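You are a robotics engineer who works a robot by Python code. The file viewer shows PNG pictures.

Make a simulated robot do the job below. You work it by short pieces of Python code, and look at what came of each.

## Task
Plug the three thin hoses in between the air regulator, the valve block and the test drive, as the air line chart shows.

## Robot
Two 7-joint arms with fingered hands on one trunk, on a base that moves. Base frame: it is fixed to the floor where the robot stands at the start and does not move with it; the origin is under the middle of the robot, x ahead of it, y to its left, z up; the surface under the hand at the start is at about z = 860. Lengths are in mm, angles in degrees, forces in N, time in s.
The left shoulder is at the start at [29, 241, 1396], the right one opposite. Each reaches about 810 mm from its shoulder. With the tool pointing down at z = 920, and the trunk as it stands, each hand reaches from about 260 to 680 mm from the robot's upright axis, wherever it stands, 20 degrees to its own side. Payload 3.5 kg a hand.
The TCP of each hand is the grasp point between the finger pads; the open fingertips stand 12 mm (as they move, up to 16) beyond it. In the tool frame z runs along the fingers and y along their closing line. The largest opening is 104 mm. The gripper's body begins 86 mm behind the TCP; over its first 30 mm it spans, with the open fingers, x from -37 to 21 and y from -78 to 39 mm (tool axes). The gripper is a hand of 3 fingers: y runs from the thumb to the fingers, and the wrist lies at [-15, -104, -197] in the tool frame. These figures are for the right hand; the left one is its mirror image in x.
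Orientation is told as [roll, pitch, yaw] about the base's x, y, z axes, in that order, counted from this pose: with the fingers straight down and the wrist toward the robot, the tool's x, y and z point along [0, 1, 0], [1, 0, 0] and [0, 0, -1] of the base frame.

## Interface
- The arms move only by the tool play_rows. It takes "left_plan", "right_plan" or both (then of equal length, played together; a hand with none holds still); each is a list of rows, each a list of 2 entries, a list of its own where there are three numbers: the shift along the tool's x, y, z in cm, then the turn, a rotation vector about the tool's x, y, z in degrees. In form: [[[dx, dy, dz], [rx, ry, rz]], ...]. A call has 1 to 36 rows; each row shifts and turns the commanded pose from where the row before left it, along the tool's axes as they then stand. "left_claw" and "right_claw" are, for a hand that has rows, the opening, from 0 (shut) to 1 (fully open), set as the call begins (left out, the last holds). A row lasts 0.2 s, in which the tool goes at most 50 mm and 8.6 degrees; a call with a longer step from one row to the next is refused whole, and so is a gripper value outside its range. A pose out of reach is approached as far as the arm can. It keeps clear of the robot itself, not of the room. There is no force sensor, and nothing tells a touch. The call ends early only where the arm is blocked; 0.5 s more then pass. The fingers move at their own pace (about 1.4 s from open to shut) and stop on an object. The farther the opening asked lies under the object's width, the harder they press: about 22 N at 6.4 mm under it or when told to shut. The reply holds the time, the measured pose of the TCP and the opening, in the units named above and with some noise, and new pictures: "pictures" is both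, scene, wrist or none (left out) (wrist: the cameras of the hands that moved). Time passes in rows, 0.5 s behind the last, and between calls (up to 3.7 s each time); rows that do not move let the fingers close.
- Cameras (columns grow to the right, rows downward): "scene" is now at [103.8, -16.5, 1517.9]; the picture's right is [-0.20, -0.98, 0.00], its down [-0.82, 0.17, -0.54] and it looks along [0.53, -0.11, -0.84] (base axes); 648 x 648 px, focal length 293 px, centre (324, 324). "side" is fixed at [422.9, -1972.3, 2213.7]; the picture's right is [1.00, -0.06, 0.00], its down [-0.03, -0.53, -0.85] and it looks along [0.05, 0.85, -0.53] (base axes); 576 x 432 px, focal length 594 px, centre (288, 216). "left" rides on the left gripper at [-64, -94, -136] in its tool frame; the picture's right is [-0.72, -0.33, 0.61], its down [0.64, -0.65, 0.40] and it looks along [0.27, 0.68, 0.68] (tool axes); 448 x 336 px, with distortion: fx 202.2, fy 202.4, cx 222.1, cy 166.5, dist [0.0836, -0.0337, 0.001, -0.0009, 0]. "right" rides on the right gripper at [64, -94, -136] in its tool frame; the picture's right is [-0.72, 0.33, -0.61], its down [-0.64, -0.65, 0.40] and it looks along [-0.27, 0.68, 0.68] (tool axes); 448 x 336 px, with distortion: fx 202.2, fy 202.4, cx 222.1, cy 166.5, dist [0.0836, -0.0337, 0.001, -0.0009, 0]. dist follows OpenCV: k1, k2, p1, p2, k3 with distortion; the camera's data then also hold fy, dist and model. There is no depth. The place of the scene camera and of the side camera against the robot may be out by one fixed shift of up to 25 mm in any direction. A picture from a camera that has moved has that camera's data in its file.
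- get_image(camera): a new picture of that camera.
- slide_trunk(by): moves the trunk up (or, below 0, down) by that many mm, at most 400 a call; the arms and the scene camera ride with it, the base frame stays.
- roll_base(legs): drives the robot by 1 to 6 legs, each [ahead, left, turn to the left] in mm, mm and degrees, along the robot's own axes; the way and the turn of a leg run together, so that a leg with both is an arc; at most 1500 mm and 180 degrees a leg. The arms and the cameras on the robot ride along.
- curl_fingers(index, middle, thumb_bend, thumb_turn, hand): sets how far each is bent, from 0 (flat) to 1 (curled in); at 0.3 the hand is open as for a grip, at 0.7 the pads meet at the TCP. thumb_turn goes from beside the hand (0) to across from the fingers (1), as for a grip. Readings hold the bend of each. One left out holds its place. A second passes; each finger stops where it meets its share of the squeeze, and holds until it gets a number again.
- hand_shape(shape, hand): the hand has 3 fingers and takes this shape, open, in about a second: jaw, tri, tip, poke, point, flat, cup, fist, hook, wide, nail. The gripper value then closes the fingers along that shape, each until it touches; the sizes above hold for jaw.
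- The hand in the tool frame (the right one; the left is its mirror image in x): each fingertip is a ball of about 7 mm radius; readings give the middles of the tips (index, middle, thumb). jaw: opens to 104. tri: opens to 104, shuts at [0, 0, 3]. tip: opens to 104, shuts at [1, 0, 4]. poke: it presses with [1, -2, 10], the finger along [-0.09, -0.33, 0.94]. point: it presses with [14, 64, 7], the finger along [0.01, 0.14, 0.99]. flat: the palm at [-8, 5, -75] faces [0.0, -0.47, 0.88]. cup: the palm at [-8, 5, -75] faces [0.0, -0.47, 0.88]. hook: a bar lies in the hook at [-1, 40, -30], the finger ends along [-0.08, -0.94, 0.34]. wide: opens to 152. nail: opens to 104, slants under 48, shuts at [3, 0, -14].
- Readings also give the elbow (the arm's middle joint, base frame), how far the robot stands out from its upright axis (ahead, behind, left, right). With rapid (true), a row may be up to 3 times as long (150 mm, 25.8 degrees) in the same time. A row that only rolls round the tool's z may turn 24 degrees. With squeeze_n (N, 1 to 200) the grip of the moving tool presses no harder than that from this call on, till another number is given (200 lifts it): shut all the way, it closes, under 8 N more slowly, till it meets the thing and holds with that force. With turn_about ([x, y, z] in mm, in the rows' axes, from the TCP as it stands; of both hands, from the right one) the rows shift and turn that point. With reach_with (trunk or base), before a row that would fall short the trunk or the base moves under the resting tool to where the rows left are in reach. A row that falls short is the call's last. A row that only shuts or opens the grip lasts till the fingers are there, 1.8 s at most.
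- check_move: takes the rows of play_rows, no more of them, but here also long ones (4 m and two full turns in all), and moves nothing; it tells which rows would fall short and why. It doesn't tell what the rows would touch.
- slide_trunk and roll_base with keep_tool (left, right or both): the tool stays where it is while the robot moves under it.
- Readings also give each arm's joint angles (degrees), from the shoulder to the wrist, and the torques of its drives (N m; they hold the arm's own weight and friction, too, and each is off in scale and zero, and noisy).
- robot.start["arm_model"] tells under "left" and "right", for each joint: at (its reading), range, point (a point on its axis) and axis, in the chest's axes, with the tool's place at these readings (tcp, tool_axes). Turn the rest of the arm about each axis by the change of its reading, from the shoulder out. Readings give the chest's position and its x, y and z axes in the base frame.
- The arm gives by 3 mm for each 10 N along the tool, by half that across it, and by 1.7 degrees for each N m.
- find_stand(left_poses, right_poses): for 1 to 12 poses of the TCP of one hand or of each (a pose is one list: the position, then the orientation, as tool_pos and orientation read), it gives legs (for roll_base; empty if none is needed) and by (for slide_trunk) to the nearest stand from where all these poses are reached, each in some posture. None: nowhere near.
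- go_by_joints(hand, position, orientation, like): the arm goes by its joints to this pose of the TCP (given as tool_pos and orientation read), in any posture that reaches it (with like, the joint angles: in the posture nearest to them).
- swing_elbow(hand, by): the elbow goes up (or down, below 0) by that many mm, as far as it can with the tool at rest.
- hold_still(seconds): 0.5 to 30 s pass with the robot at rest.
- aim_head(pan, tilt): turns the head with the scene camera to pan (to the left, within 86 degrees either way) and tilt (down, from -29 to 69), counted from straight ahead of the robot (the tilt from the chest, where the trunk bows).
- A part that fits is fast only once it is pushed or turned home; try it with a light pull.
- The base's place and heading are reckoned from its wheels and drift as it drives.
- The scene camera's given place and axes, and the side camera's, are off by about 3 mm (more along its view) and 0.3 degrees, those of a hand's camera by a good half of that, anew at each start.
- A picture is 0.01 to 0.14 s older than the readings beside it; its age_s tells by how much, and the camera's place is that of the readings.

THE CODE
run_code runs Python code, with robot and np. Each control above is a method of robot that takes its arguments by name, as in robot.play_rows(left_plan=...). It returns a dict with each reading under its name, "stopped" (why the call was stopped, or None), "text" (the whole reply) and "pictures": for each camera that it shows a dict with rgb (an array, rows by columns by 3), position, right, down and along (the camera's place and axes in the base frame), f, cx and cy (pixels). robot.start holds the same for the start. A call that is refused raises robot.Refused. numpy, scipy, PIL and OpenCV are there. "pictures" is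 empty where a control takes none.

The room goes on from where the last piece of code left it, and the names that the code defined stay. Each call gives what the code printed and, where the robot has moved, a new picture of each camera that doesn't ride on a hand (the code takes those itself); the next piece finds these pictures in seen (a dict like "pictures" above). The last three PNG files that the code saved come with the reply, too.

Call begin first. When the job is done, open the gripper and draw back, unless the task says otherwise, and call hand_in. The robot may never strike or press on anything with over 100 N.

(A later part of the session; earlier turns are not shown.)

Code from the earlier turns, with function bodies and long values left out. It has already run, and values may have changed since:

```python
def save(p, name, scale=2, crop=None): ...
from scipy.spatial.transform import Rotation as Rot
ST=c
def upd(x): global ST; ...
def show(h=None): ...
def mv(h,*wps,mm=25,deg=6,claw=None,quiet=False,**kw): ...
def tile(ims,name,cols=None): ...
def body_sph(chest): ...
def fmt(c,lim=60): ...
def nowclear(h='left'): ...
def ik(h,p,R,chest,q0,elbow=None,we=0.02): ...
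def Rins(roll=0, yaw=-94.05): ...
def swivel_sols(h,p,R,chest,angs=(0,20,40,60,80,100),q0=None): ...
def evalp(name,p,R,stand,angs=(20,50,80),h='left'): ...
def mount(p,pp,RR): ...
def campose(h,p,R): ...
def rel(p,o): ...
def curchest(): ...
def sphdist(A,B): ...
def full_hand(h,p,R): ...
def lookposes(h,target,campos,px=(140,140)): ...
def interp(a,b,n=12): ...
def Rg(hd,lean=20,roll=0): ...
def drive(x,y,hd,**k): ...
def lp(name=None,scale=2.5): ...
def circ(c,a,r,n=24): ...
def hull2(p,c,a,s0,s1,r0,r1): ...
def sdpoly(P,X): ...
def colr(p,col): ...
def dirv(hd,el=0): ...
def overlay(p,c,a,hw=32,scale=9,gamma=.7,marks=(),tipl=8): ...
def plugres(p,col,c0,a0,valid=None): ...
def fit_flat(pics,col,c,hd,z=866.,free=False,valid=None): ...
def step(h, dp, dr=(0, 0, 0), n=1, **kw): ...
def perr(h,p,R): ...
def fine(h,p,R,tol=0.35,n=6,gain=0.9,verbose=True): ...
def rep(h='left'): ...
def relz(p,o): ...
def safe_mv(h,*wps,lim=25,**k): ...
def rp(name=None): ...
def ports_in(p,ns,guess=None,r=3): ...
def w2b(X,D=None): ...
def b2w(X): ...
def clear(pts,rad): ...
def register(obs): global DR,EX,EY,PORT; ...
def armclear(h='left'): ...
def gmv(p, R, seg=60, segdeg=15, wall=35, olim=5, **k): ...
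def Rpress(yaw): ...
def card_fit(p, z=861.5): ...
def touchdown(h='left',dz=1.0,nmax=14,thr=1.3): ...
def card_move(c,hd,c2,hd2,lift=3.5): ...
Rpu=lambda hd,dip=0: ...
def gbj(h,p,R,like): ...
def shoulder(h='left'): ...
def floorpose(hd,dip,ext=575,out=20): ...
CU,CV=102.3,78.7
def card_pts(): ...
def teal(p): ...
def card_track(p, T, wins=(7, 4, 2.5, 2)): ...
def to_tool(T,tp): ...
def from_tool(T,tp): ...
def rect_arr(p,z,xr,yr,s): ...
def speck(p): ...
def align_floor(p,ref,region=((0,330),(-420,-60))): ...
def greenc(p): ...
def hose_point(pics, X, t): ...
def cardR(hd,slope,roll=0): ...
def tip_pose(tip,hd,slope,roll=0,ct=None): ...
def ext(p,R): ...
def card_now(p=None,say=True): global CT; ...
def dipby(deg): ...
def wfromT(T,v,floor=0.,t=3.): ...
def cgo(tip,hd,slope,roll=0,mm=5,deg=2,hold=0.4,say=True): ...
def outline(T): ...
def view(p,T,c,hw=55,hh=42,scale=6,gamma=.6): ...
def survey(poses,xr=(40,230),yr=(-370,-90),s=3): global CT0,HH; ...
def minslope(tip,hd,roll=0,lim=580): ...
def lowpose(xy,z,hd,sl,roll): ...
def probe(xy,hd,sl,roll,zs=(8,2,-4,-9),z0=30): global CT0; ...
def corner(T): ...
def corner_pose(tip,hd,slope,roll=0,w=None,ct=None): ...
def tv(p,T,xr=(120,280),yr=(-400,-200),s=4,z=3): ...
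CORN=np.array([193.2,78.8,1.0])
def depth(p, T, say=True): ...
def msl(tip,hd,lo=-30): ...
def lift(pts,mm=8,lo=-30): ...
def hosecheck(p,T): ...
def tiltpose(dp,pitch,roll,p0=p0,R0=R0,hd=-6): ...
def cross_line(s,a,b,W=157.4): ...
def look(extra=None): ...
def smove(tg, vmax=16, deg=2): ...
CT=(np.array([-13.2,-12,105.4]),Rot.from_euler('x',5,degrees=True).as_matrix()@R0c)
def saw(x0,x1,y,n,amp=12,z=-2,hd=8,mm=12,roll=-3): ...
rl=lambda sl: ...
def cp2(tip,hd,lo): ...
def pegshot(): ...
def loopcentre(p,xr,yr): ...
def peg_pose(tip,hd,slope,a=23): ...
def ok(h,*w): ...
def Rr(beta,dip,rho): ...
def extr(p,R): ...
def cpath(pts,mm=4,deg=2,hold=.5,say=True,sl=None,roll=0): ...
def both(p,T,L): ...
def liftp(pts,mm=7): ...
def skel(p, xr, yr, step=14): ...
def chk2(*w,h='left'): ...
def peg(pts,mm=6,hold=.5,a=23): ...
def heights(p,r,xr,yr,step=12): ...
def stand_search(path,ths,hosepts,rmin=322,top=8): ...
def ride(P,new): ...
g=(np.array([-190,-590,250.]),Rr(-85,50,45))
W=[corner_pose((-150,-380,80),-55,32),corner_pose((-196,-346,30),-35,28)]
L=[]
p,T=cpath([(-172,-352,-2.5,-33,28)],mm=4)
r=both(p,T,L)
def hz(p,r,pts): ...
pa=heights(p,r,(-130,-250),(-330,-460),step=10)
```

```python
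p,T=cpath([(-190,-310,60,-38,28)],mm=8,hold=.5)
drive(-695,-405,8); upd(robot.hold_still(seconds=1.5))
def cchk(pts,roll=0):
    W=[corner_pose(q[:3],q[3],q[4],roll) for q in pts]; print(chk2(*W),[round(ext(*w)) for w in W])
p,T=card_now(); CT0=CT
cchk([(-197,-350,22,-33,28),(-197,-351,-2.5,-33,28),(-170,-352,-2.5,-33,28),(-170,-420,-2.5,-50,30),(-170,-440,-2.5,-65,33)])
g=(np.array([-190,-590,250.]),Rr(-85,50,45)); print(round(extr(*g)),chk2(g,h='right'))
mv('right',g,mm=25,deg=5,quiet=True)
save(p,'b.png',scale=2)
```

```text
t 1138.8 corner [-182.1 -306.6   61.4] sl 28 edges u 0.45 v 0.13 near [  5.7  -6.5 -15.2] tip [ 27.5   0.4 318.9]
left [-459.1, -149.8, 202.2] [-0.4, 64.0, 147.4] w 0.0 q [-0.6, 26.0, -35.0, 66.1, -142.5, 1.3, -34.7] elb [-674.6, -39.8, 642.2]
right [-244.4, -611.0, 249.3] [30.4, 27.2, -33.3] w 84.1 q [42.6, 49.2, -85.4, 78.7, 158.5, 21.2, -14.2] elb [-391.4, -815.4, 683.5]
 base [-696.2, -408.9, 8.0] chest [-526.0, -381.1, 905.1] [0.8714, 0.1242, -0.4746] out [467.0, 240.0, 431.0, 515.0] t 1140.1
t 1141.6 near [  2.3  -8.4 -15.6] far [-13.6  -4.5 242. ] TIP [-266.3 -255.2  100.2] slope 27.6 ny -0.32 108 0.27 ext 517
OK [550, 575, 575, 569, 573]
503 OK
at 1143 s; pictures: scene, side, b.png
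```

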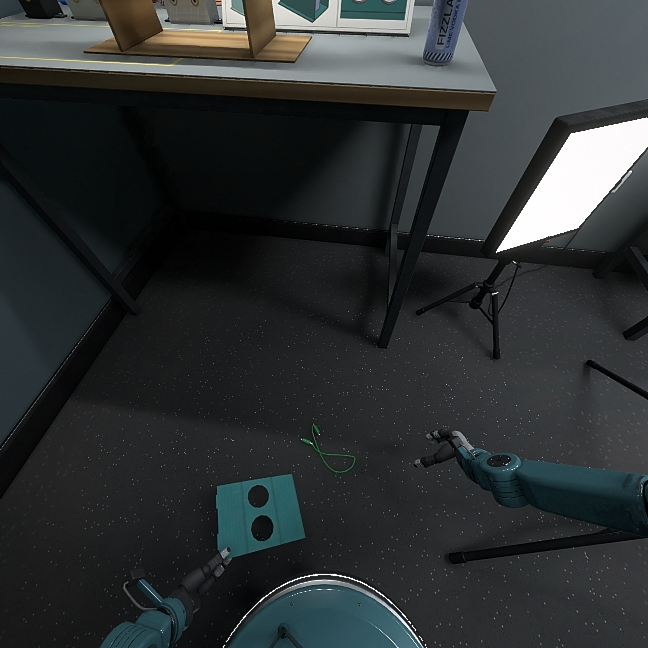

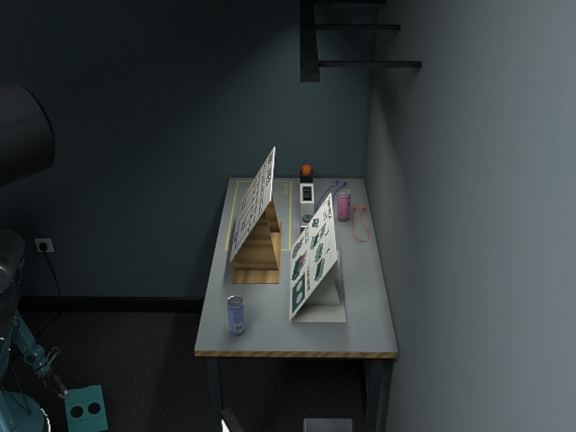

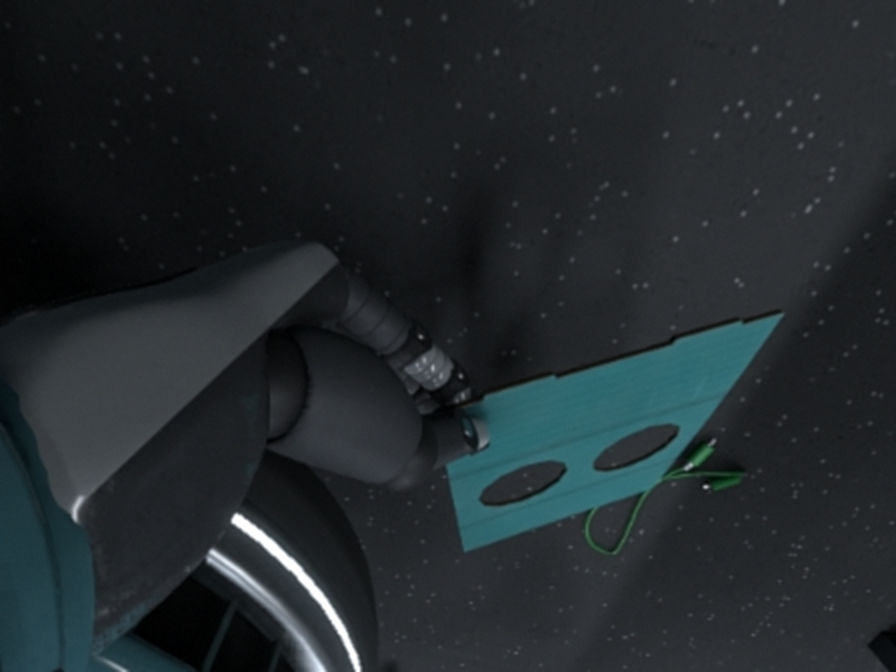

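```python
def cpath(pts,mm=4,deg=2,hold=.5,say=True,sl=None,roll=0):
    W=[]
    for q in pts:
        s_=(q[4] if len(q)>4 else None) or sl or max(27,minslope(q[:3],q[3],roll)); W.append(corner_pose(q[:3],q[3],s_,roll))
    c=chk2(*W); assert c=='OK',c
    mv('left',*W,mm=mm,deg=deg,quiet=True)
    if hold: upd(robot.hold_still(seconds=hold))
    p,T=card_now(say=False)
    if say: print('t',ST['clock'],'corner',corner(T),'sl',s_,'edges u %.2f v %.2f'%(-T[1][2,0],-T[1][2,1]),'near',CT[0]+CT[1]@[-CU,-CV,0],'tip',corner(CT))
    return p,T
p,T=cpath([(-200,-345,25,-33,28)],mm=7,hold=1.5); CT0=CT; r=rp()
tile([tv(p,T,(-100,-270),(-240,-460),s=3.2),tv(r,T,(-100,-270),(-240,-460),s=3.2)],'a.png')
```

```text
t 1146.2 corner [-199.4 -348.    29.5] sl 28 edges u 0.37 v 0.26 near [  2.5  -6.8 -17.2] tip [ 38.8  -6.2 315.6]
at 1146 s; pictures: scene, side, a.png
```

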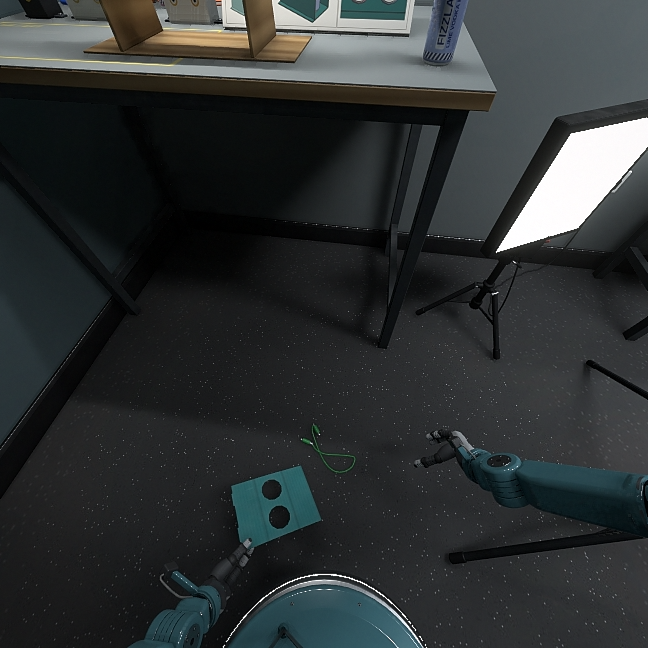

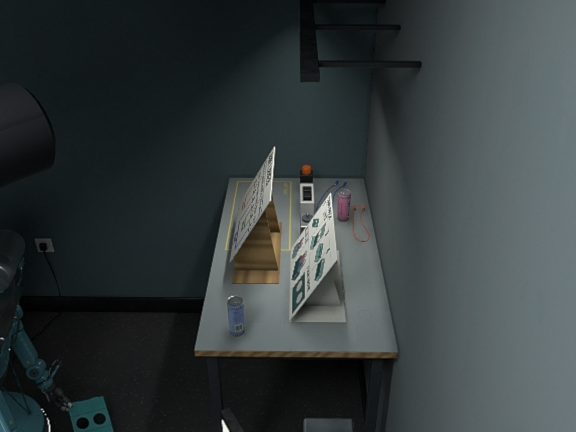

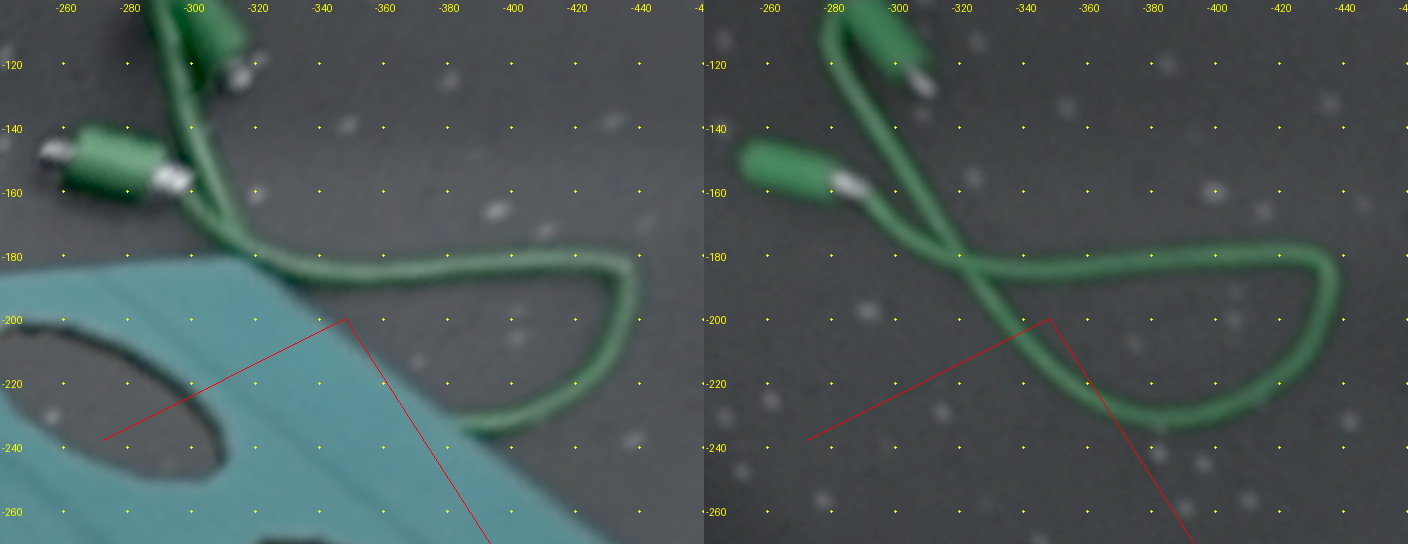

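```python
L=[]
p,T=cpath([(-198,-353,14,-33,28),(-198,-353,-2.5,-33,28.5)],mm=3); r=both(p,T,L)
p,T=cpath([(-172,-354,-2.5,-33,28.5)],mm=4); r=both(p,T,L)
tile(L,'a.png',cols=2)
pa=heights(p,r,(-130,-250),(-330,-460),step=10)
```

```text
t 1149.1 corner [-193.3 -355.2    4.7] sl 28.5 edges u 0.40 v 0.20 near [  3.   -5.2 -16.4] tip [ 37.8 -17.4 316.4]
t 1151.5 corner [-168.3 -361.4    4.8] sl 28.5 edges u 0.39 v 0.21 near [  1.2  -4.9 -14.8] tip [ 42.3 -18.6 317.3]
align 29 [ 0.59  0.54  3.53 -0.17  0.23  0.04]
[-223.8 -385.     4. ] [-221.1 -400.7    5. ] [-217.5 -410.5    8.3] [-207.  -424.     2.3] [-191.7 -435.4    3.3] [-181.6 -438.8    4.1] [-170.1 -428.5    6.3] [-169.  -418.5    6.9] [-167.8 -406.5    6.4] [-167.1 -396.5    6. ] [-167.  -383.     5.6] [-168.2 -366.6    5.3] [-169.4 -355.     5.2] [-170.5 -341.5    5.6] [-170.3 -331.     6. ]
at 1152 s; pictures: scene, side, a.png
```

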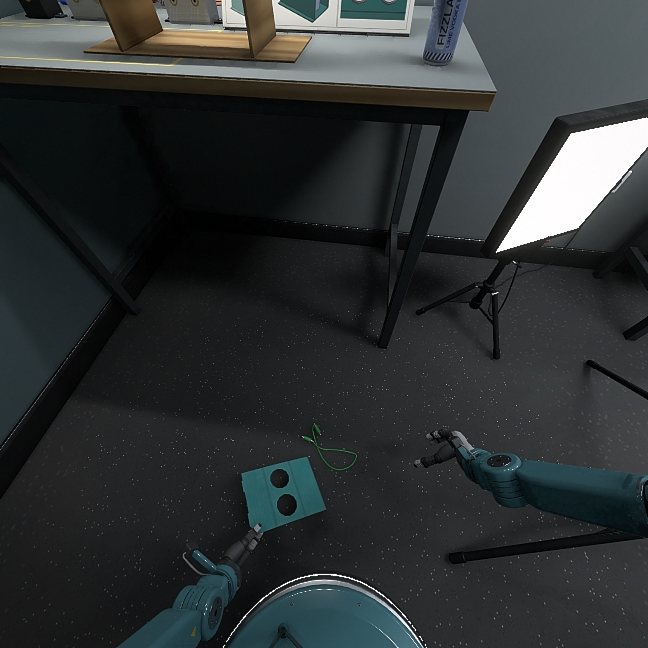

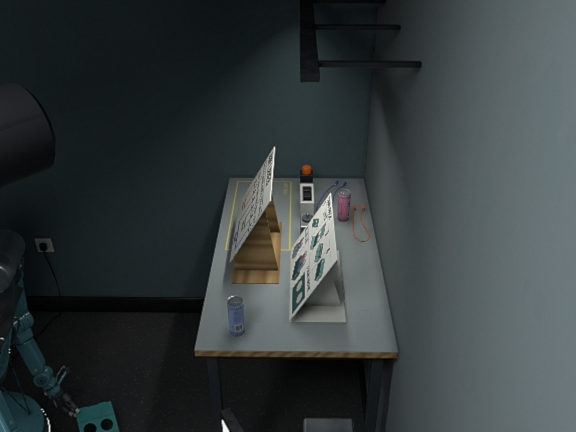

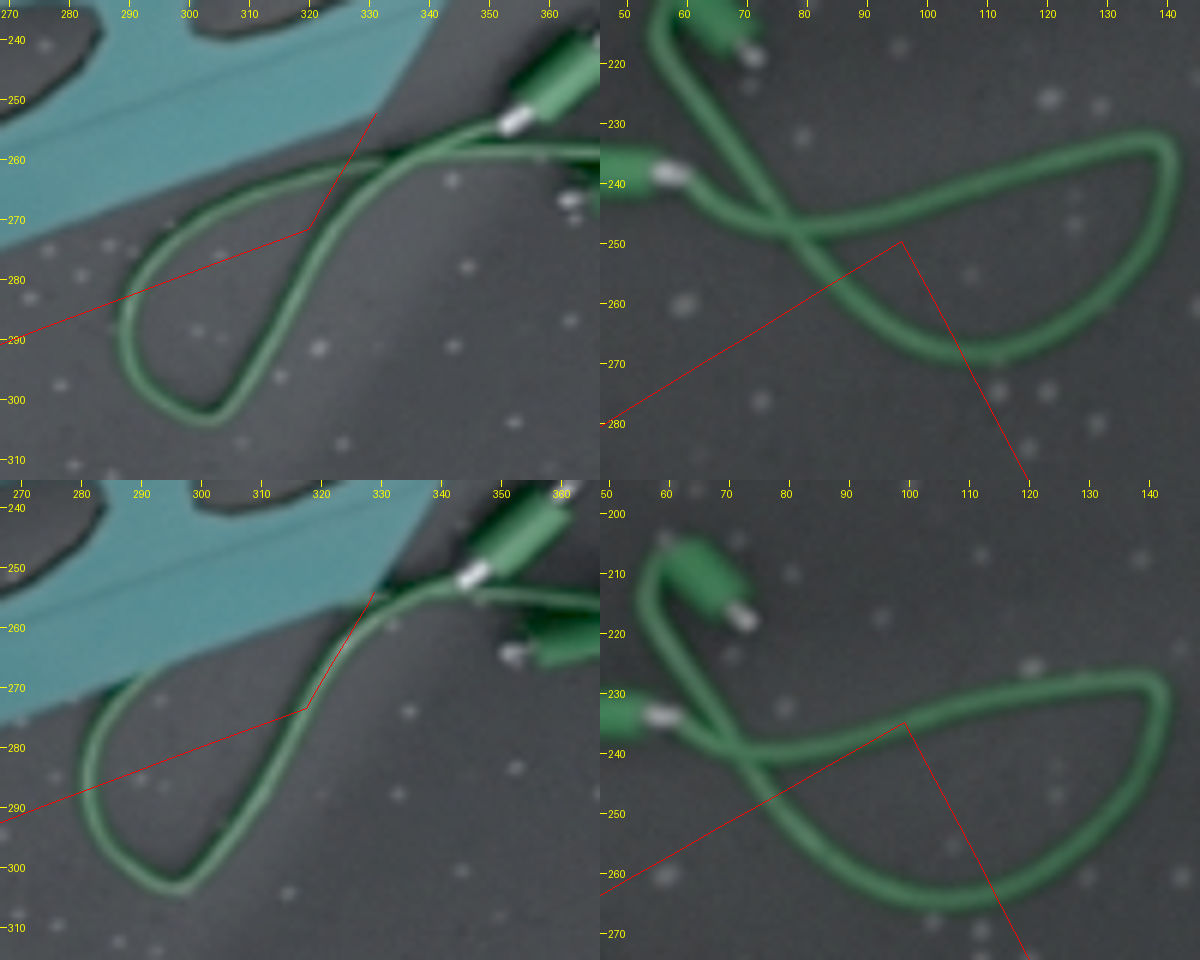

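```python
L=[]
p,T=cpath([(-170,-380,-1,-36,29),(-163,-402,-1,-42,30)],mm=5); r=both(p,T,L)
pa=heights(p,r,(-120,-250),(-330,-480),step=10)
L+= [tv(pa,T,(-110,-260),(-290,-480),s=3.15),tv(r,T,(-110,-260),(-290,-480),s=3.15)]
tile(L,'a.png',cols=2)
```

```text
t 1154.5 corner [-158.6 -407.5    5.1] sl 30 edges u 0.42 v 0.22 near [  1.9  -6.5 -15.5] tip [ 38.  -16.7 317.2]
align 39 [ 1.63 -0.58  3.92 -0.21  0.25  0.06]
[-207.7 -410.1    2.6] [-202.2 -418.6    3.1] [-193.8 -427.8    2.5] [-184.3 -434.6    2.8] [-174.7 -438.1    3.7] [-158.7 -435.2    6. ] [-157.4 -425.     6.6] [-157.9 -411.1    6.8] [-158.8 -401.1    6.4] [-159.8 -390.6    5.5]
at 1155 s; pictures: scene, side, a.png
```

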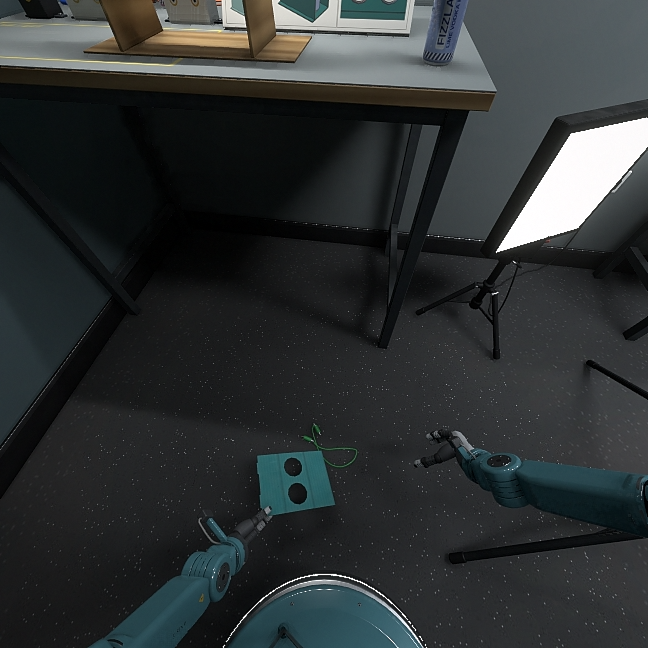

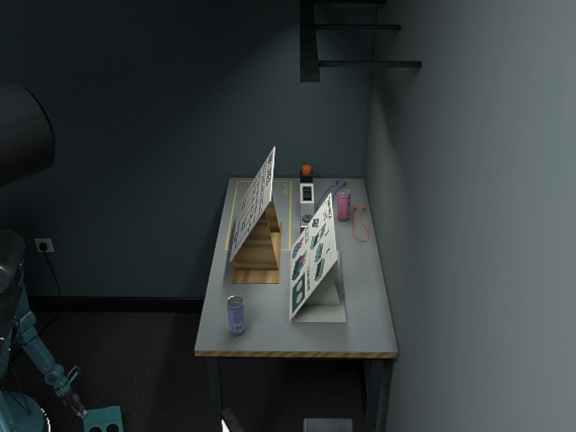

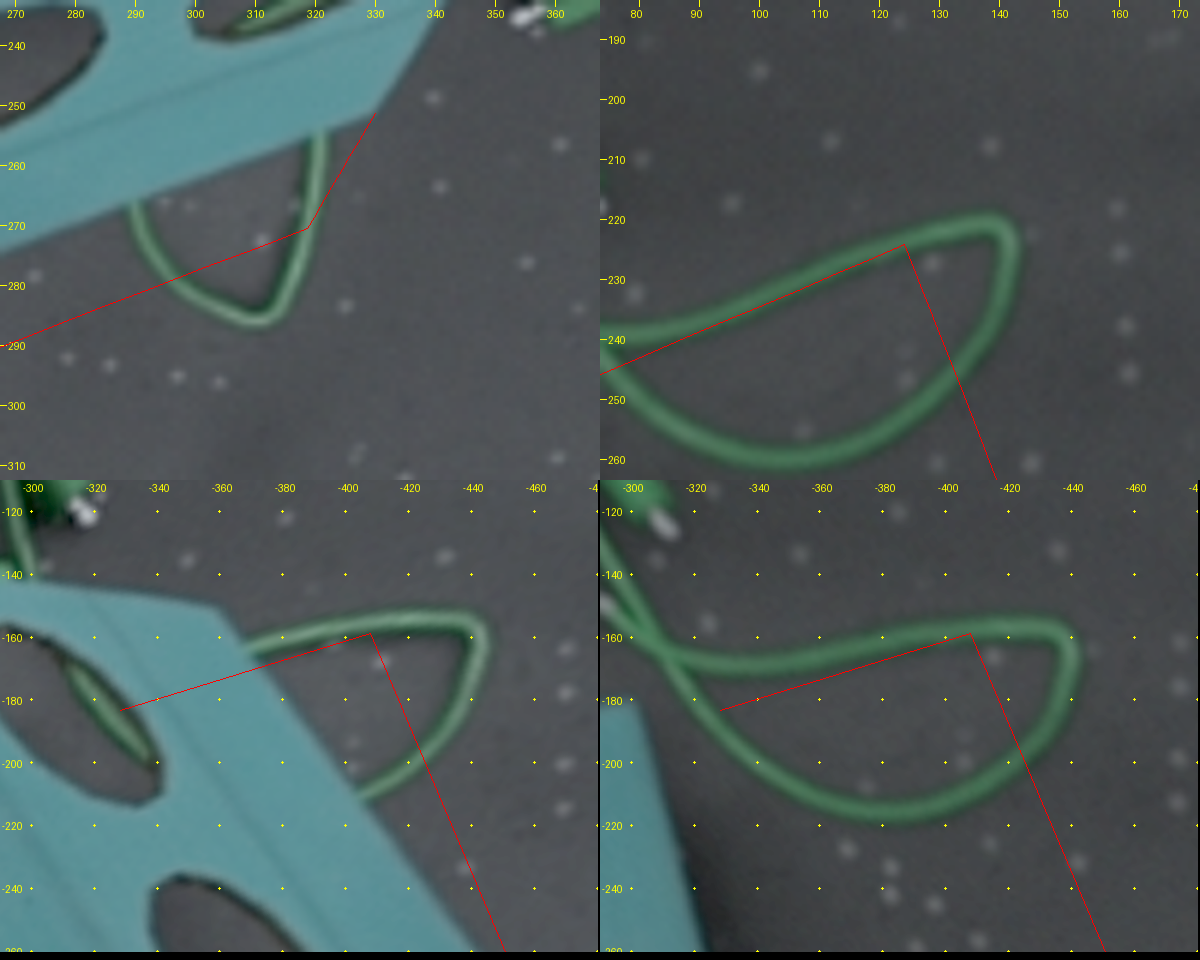

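```python
p,T=cpath([(-176,-400,0,-42,30),(-178,-400,45,-45,30),(-160,-390,60,-64,30)],mm=8)
drive(-595,-392,8); upd(robot.hold_still(seconds=1.))
g=(np.array([-160,-620,250.]),Rr(-85,50,45)); print(round(extr(*g)),chk2(g,h='right'))
mv('right',g,mm=25,deg=5,quiet=True)
p,T=card_now(); CT0=CT
cchk([(-178,-412,22,-68,29),(-178,-412,-2.5,-68,30),(-150,-450,-2.5,-68,30),(-125,-485,-2.5,-70,31)])
p,T=cpath([(-180,-408,28,-68,29)],mm=7,hold=1.2); CT0=CT; r=rp()
pa=heights(p,r,(-120,-250),(-330,-480),step=10)
tile([tv(pa,T,(-110,-260),(-290,-480),s=3.8),tv(r,T,(-110,-260),(-290,-480),s=3.8)],'a.png')
```

```text
t 1160.0 corner [-162.2 -395.5   62.8] sl 30 edges u 0.43 v 0.22 near [  1.6  -6.9 -16.1] tip [ 41.3 -12.5 316.3]
left [-177.1, -119.5, 210.5] [-4.1, 60.3, 118.7] w 0.0 q [27.3, 24.7, -36.2, 57.1, -120.4, 30.8, -73.5] elb [-435.6, -7.3, 613.1]
right [-86.4, -571.2, 248.0] [30.3, 27.1, -32.8] w 84.1 q [58.2, 43.8, -101.2, 72.2, 165.0, 19.7, -8.9] elb [-231.6, -772.5, 686.8]
 base [-586.8, -386.5, 8.1] chest [-419.2, -364.6, 905.2] [0.8714, 0.1247, -0.4745] out [524.0, 240.0, 423.0, 497.0] t 1161.4
484 OK
t 1163.5 near [  3.7  -6.3 -16.8] far [ -8.2 -11.5 241.1] TIP [ -49.9 -294.8  101.5] slope 28.8 ny -0.43 108 0.25 ext 538
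OK [549, 566, 567, 569]
t 1168.7 corner [-175.4 -406.3   26.6] sl 29 edges u 0.44 v 0.22 near [  2.8  -6.9 -16.7] tip [ 38.6 -11.5 316.2]
align 38 [-0.01 -1.79  3.55 -0.21  0.19  0.07]
[-204.3 -413.4    3.6] [-198.  -421.4    3.2] [-183.1 -433.3    2.7] [-172.1 -436.5    3.2] [-157.9 -432.1    3.8] [-157.4 -422.     4.7] [-158.4 -410.     3.3] [-170.4 -345.5    3.1] [-170.6 -330.5    5.1]
at 1169 s; pictures: scene, side, a.png
```

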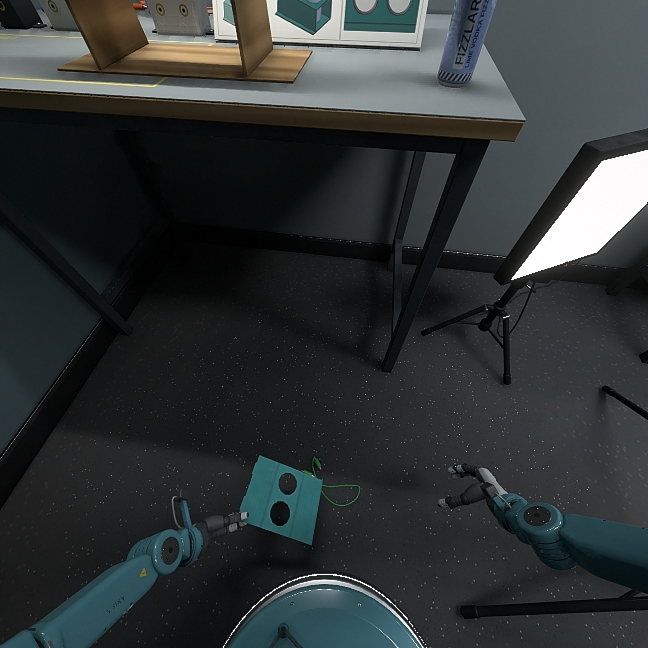

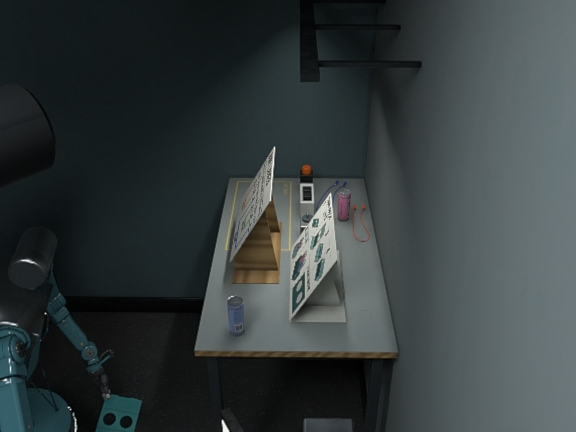

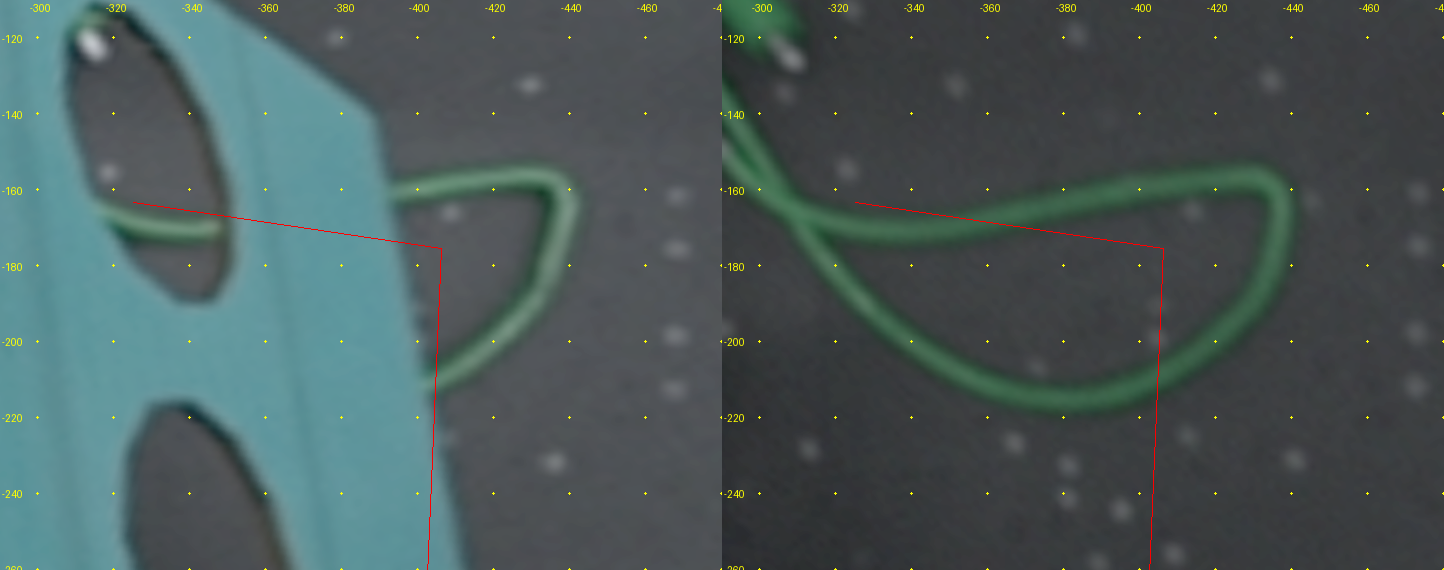

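```python
L=[]
p,T=cpath([(-172,-418,14,-64,29),(-172,-418,-3,-64,29.5)],mm=4)
p,T=cpath([(-160,-426,-3,-64,29.5),(-152,-436,-3,-64,29.5),(-146,-446,-3,-64,29.5)],mm=4); r=both(p,T,L)
pa=heights(p,r,(-110,-240),(-380,-490),step=8)
L+= [tv(pa,T,(-100,-250),(-310,-500),s=3.15),tv(r,T,(-100,-250),(-310,-500),s=3.15)]
tile(L,'a.png',cols=2)
```

```text
t 1171.8 corner [-170.9 -422.8    4.7] sl 29.5 edges u 0.41 v 0.22 near [  3.9  -5.3 -16. ] tip [ 41.8 -20.6 316.4]
t 1175.2 corner [-142.7 -449.6    5.8] sl 29.5 edges u 0.41 v 0.20 near [  3.6  -6.9 -17.5] tip [ 39.1 -22.8 315.1]
align 40 [ 1.31 -0.94  2.42 -0.09  0.21  0.05]
[-181. -437.    3.] [-175.2 -442.7    2.8] [-164.7 -449.5    2.8] [-156.6 -451.9    3.4] [-142.5 -450.     4.7] [-140.1 -439.     4.3] [-141.8 -426.     5.5] [-142.7 -418.     3.2]
at 1175 s; pictures: scene, side, a.png
```

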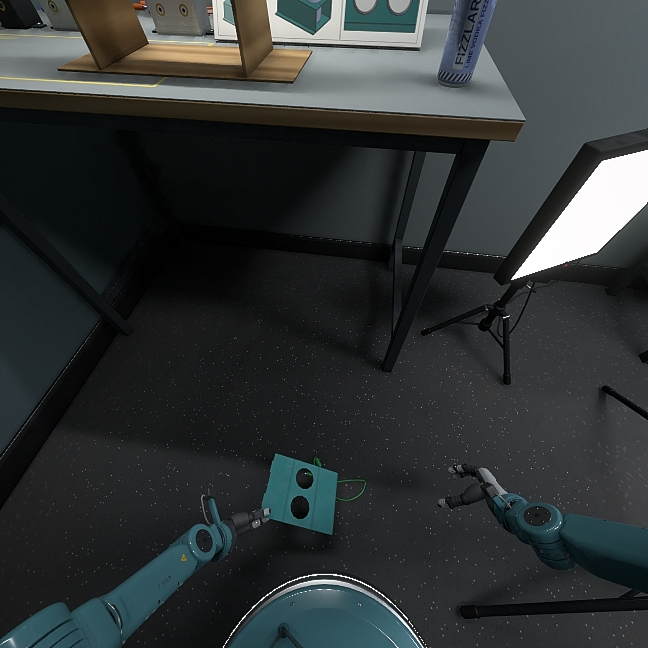

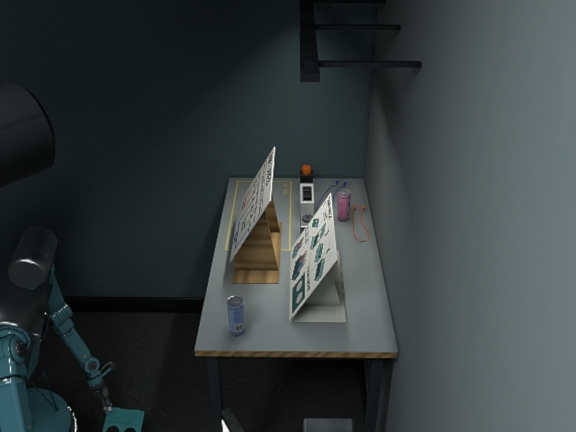

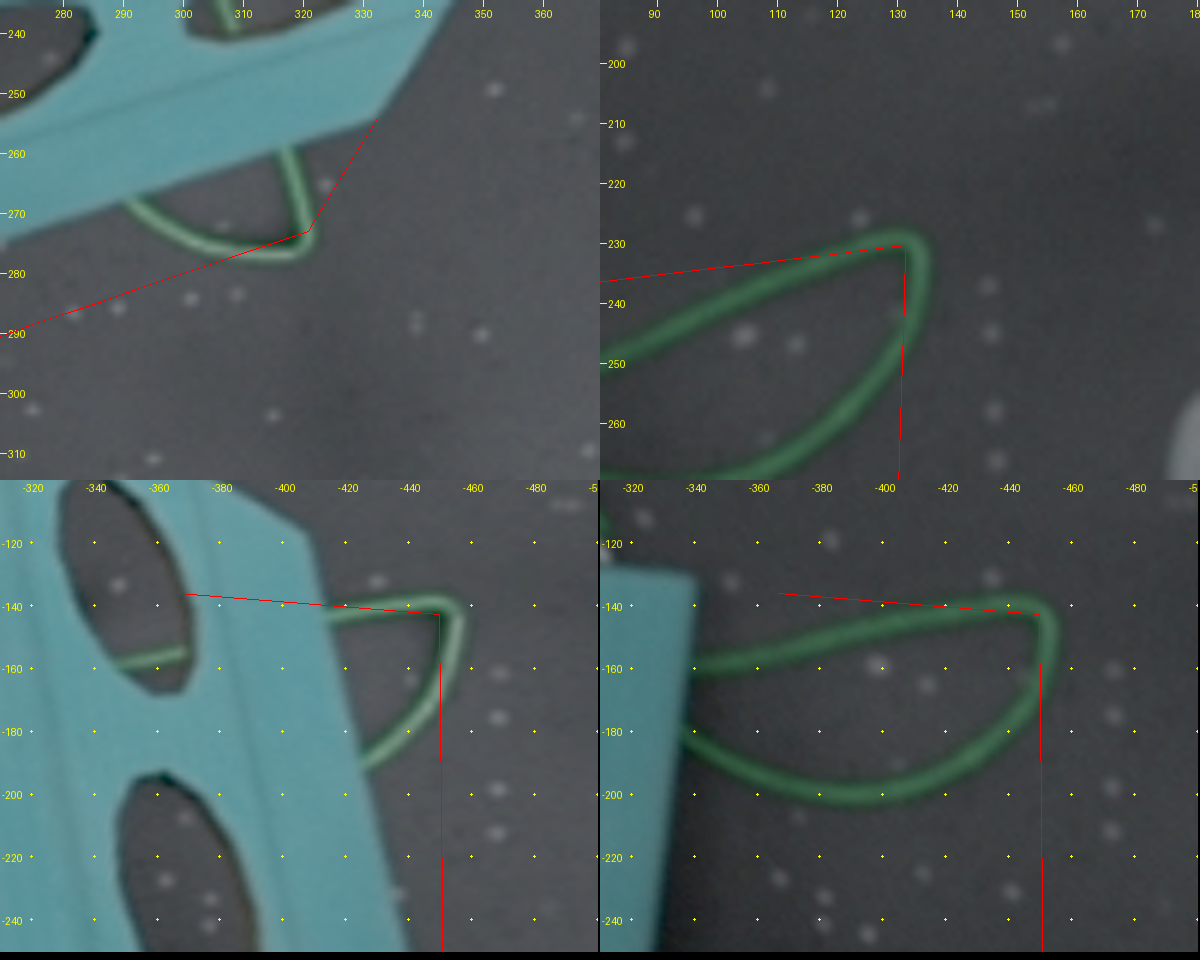

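```python
L=[]
p,T=cpath([(-115,-455,-2,-58,29.5),(-75,-448,-2,-50,29)],mm=7); L.append(tv(rp(),T,(30,-240),(-240,-500),s=2.9))
p,T=cpath([(-35,-420,-2,-42,29),(-5,-375,-2,-34,29)],mm=7); L.append(tv(rp(),T,(30,-240),(-240,-500),s=2.9))
tile(L,'a.png')
```

```text
t 1178.1 corner [ -77.8 -455.7    6.2] sl 29 edges u 0.40 v 0.21 near [  1.3  -6.7 -17.2] tip [ 43.3 -23.2 314.6]
t 1180.5 corner [ -11.6 -391.6    4.4] sl 29 edges u 0.39 v 0.23 near [  0.7  -5.5 -15.8] tip [ 52.9 -22.9 314.5]
at 1181 s; pictures: scene, side, a.png
```

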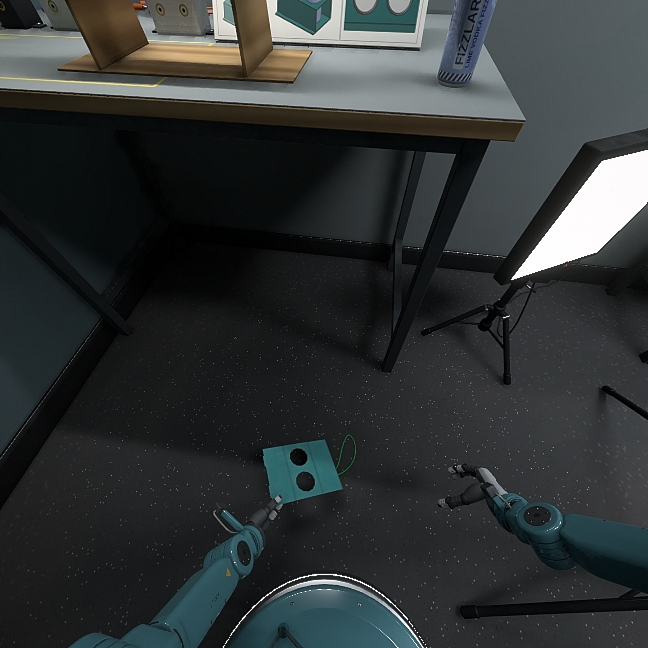

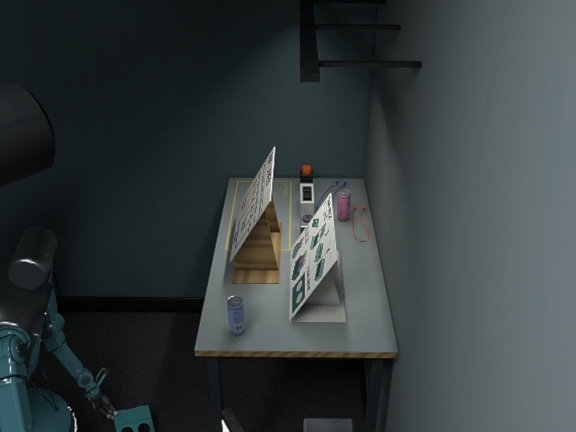

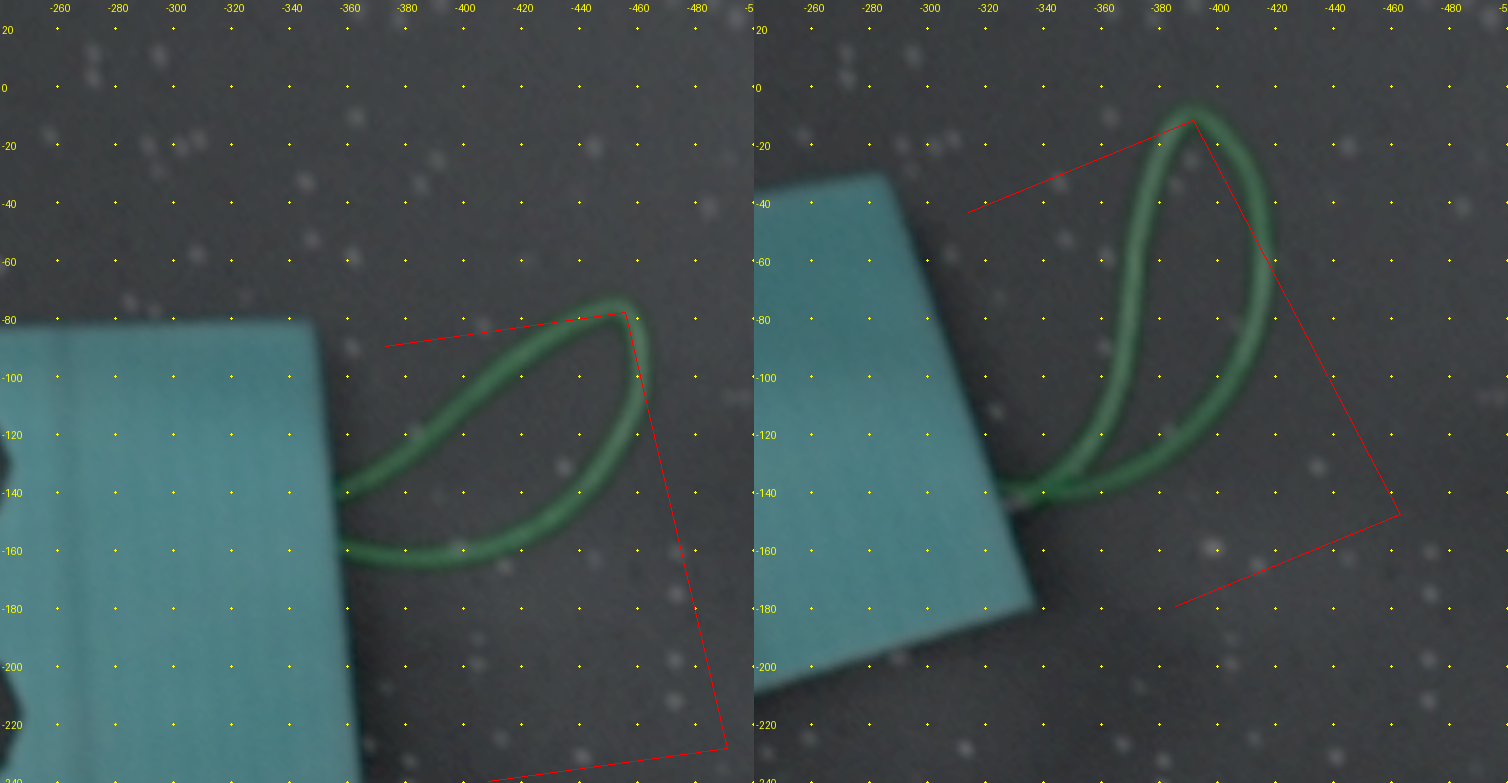

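```python
p,T=cpath([(-32,-385,0,-34,29),(-34,-385,45,-34,29),(-60,-290,60,-48,30)],mm=8,hold=1.); r=rp()
pa=heights(p,r,(10,-170),(-320,-440),step=10)
tile([tv(pa,T,(20,-200),(-240,-450),s=3.5),tv(r,T,(20,-200),(-240,-450),s=3.5)],'a.png')
```

```text
Traceback (most recent call last):
  File "code184", line 1, in <module>
    p,T=cpath([(-32,-385,0,-34,29),(-34,-385,45,-34,29),(-60,-290,60,-48,30)],mm=8,hold=1.); r=rp()
        ~~~~~^^^^^^^^^^^^^^^^^^^^^^^^^^^^^^^^^^^^^^^^^^^^^^^^^^^^^^^^^^^^^^^^^^^^^^^^^^^^^^
  File "code178", line 5, in cpath
    c=chk2(*W); assert c=='OK',c
                       ^^^^^^^
AssertionError: 7  row 3 (row 3: the arm would meet the robot's body; short by 22.0 mm and 0.0 degrees; another posture of the arm reaches th
at 1181 s; pictures: scene, side
```

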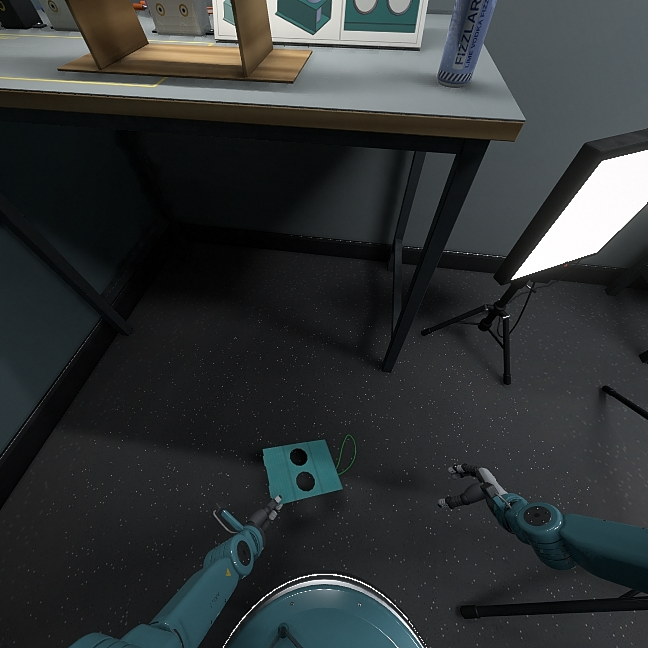

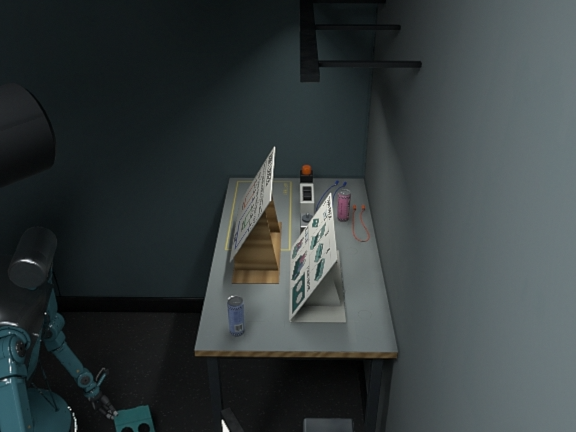

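```python
p,T=cpath([(-30,-383,0,-35,29),(-32,-380,22,-42,29),(-50,-290,60,-56,30)],mm=8,hold=1.); r=rp()
pa=heights(p,r,(10,-170),(-320,-440),step=10)
tile([tv(pa,T,(20,-200),(-240,-450),s=3.5),tv(r,T,(20,-200),(-240,-450),s=3.5)],'a.png')
```

```text
t 1187.4 corner [ -48.6 -292.3   59.4] sl 30 edges u 0.44 v 0.23 near [  0.7  -6.5 -14. ] tip [ 36.  -13.4 318.9]
align 62 [-0.82 -1.93  1.56 -0.2   0.22  0.  ]
[-126.4 -380.3    2.6] [-116.1 -392.1    2.5] [-101.9 -403.7    3.5] [ -92.2 -409.     3.7] [ -75.1 -414.     4.1] [ -63.5 -414.6    4.1] [ -53.5 -414.1    3.6] [ -37.  -410.6    2.8] [ -26.9 -406.2    2.9] [ -17.5 -380.5    6.2] [ -26.1 -376.7    5.9] [ -35.9 -373.9    5.9] [ -45.7 -372.1    5.4] [ -59.6 -370.1    4.5] [ -72.5 -369.1    3.4] [ -88.  -368.3    2.8] [ -98.5 -367.5    2.9] [-109.5 -365.1    3.1] [-131.  -371.2    0.7]
at 1187 s; pictures: scene, side, a.png
```

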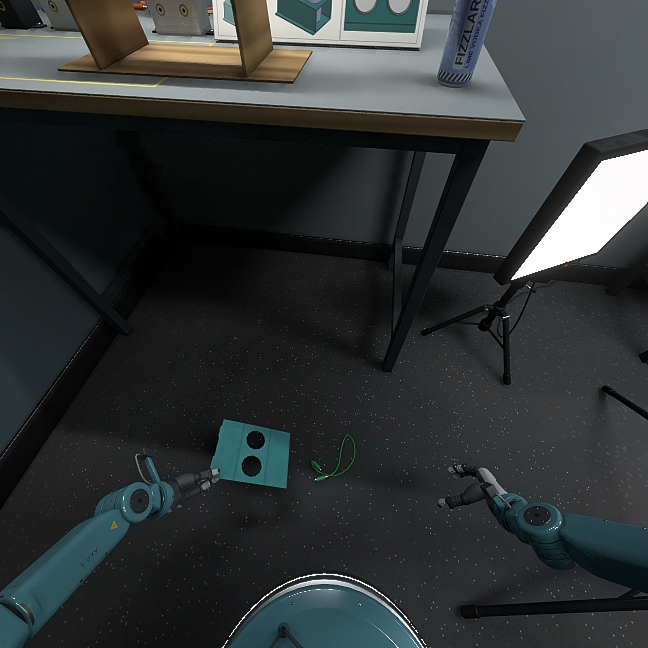

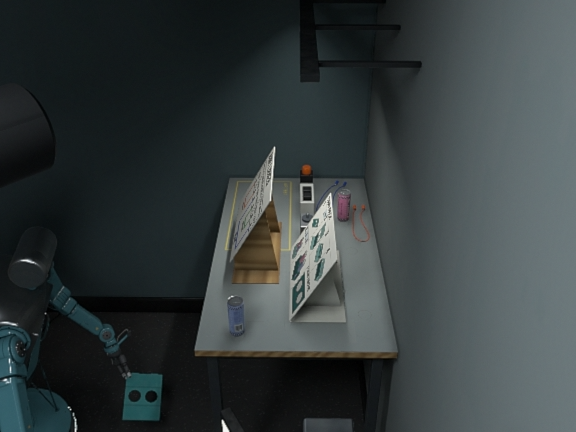

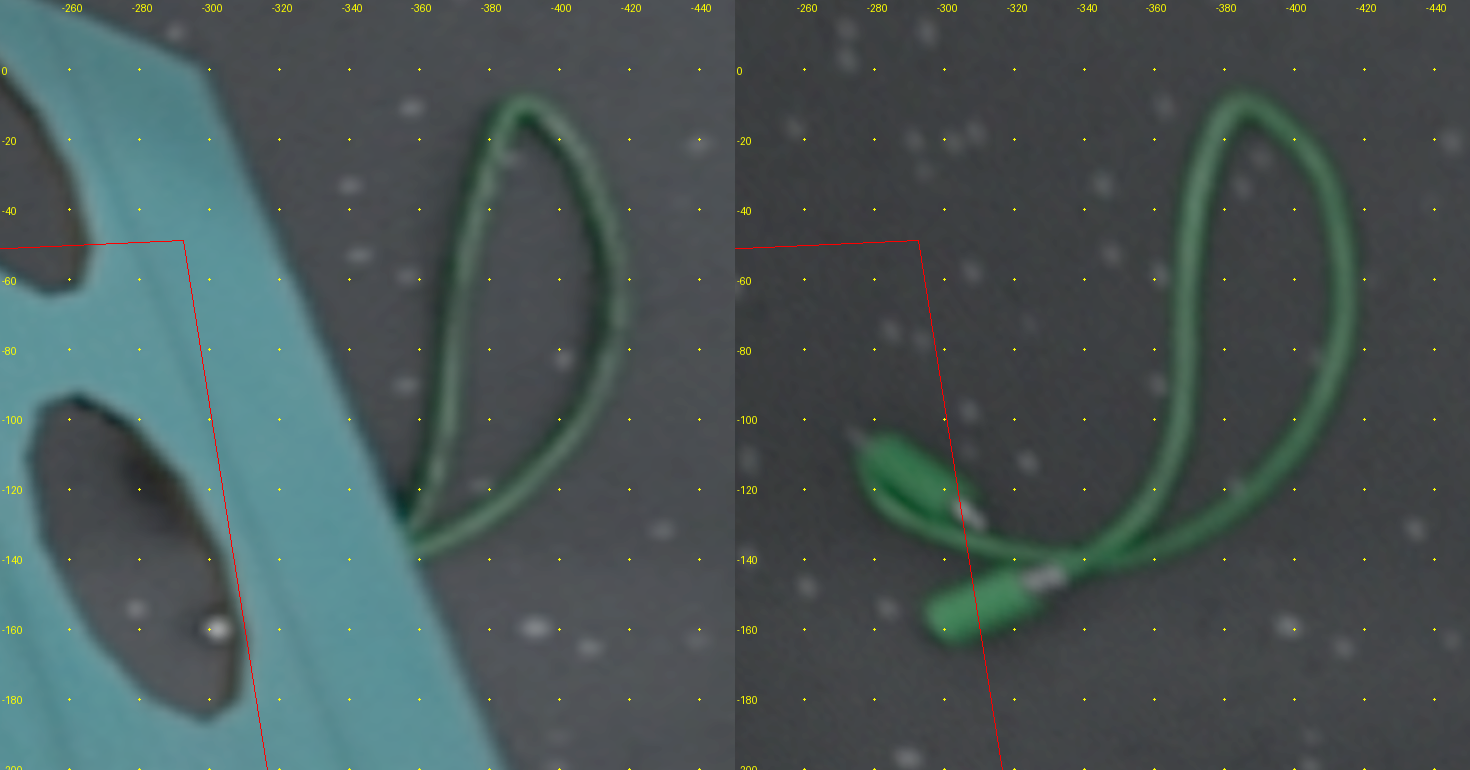

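```python
def stand_search(path,ths,hosepts,rmin=338,xr=(-800,-200),yr=(-400,250)):
    SL=np.arange(26,41,1.); PR=[[corner_pose(q[:3],q[3],s_) for s_ in SL] for q in path]
    Wr=np.array([[a+R@np.array([15,-104,-197.]) for a,R in row] for row in PR]); Tc=np.array([[a for a,R in row] for row in PR])
    FR=np.array([[a+R@(CT0[0]+CT0[1]@(CORN*[1,-1,1])) for a,R in row] for row in PR])
    for th in ths:
        Rz=Rot.from_euler('z',th,degrees=True).as_matrix()[:2,:2]; best=None
        for bx in np.arange(*xr,10.):
            for by in np.arange(*yr,10.):
                b=np.array([bx,by]); sh=np.r_[b+Rz@[190,241],896]
                if np.min(np.linalg.norm(np.array(hosepts)-b,axis=1))<275: continue
                e=np.linalg.norm(Wr-sh,axis=2); okk=(e<579)&(np.linalg.norm(Tc[...,:2]-b,axis=2)>rmin)&(np.linalg.norm(FR[...,:2]-b,axis=2)>265)
                if not okk.any(1).all(): continue
                sl=SL[okk.argmax(1)]; dr=np.linalg.norm(b+Rz@[190,-241]-path[-1][:2])
                c=sl.max()+.2*sl.mean()+dr*.01
                if best is None or c<best[0]: best=(c,float(bx),float(by),sl,dr,sh)
        print(th,best and (best[1:3],best[3],round(best[4]),best[5]))
HP=[(-165,-295),(-105,-275),(-140,-360)]
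for hd in (-105,-95):
    stand_search([(-68,-396,-2,hd),(-68,-430,-2,hd),(-60,-490,-2,hd)],[-30,-20,-10,0],HP)
```

```text
-30 ((-330.0, -70.0), array([28., 28., 30.]), 254, array([-45. ,  43.7, 896. ]))
-20 ((-420.0, -170.0), array([31., 31., 32.]), 265, array([-159. ,   -8.5,  896. ]))
-10 ((-440.0, -220.0), array([33., 33., 35.]), 235, array([-211. ,  -15.7,  896. ]))
0 ((-450.0, -380.0), array([37., 37., 37.]), 239, array([-260., -139.,  896.]))
-30 ((-380.0, -120.0), array([27., 27., 28.]), 284, array([-95. ,  -6.3, 896. ]))
-20 ((-420.0, -170.0), array([29., 28., 29.]), 265, array([-159. ,   -8.5,  896. ]))
-10 ((-460.0, -260.0), array([31., 31., 31.]), 258, array([-231. ,  -55.7,  896. ]))
0 ((-470.0, -300.0), array([34., 33., 34.]), 226, array([-280.,  -59.,  896.]))
at 1187 s; pictures: none, as the robot has not moved
```

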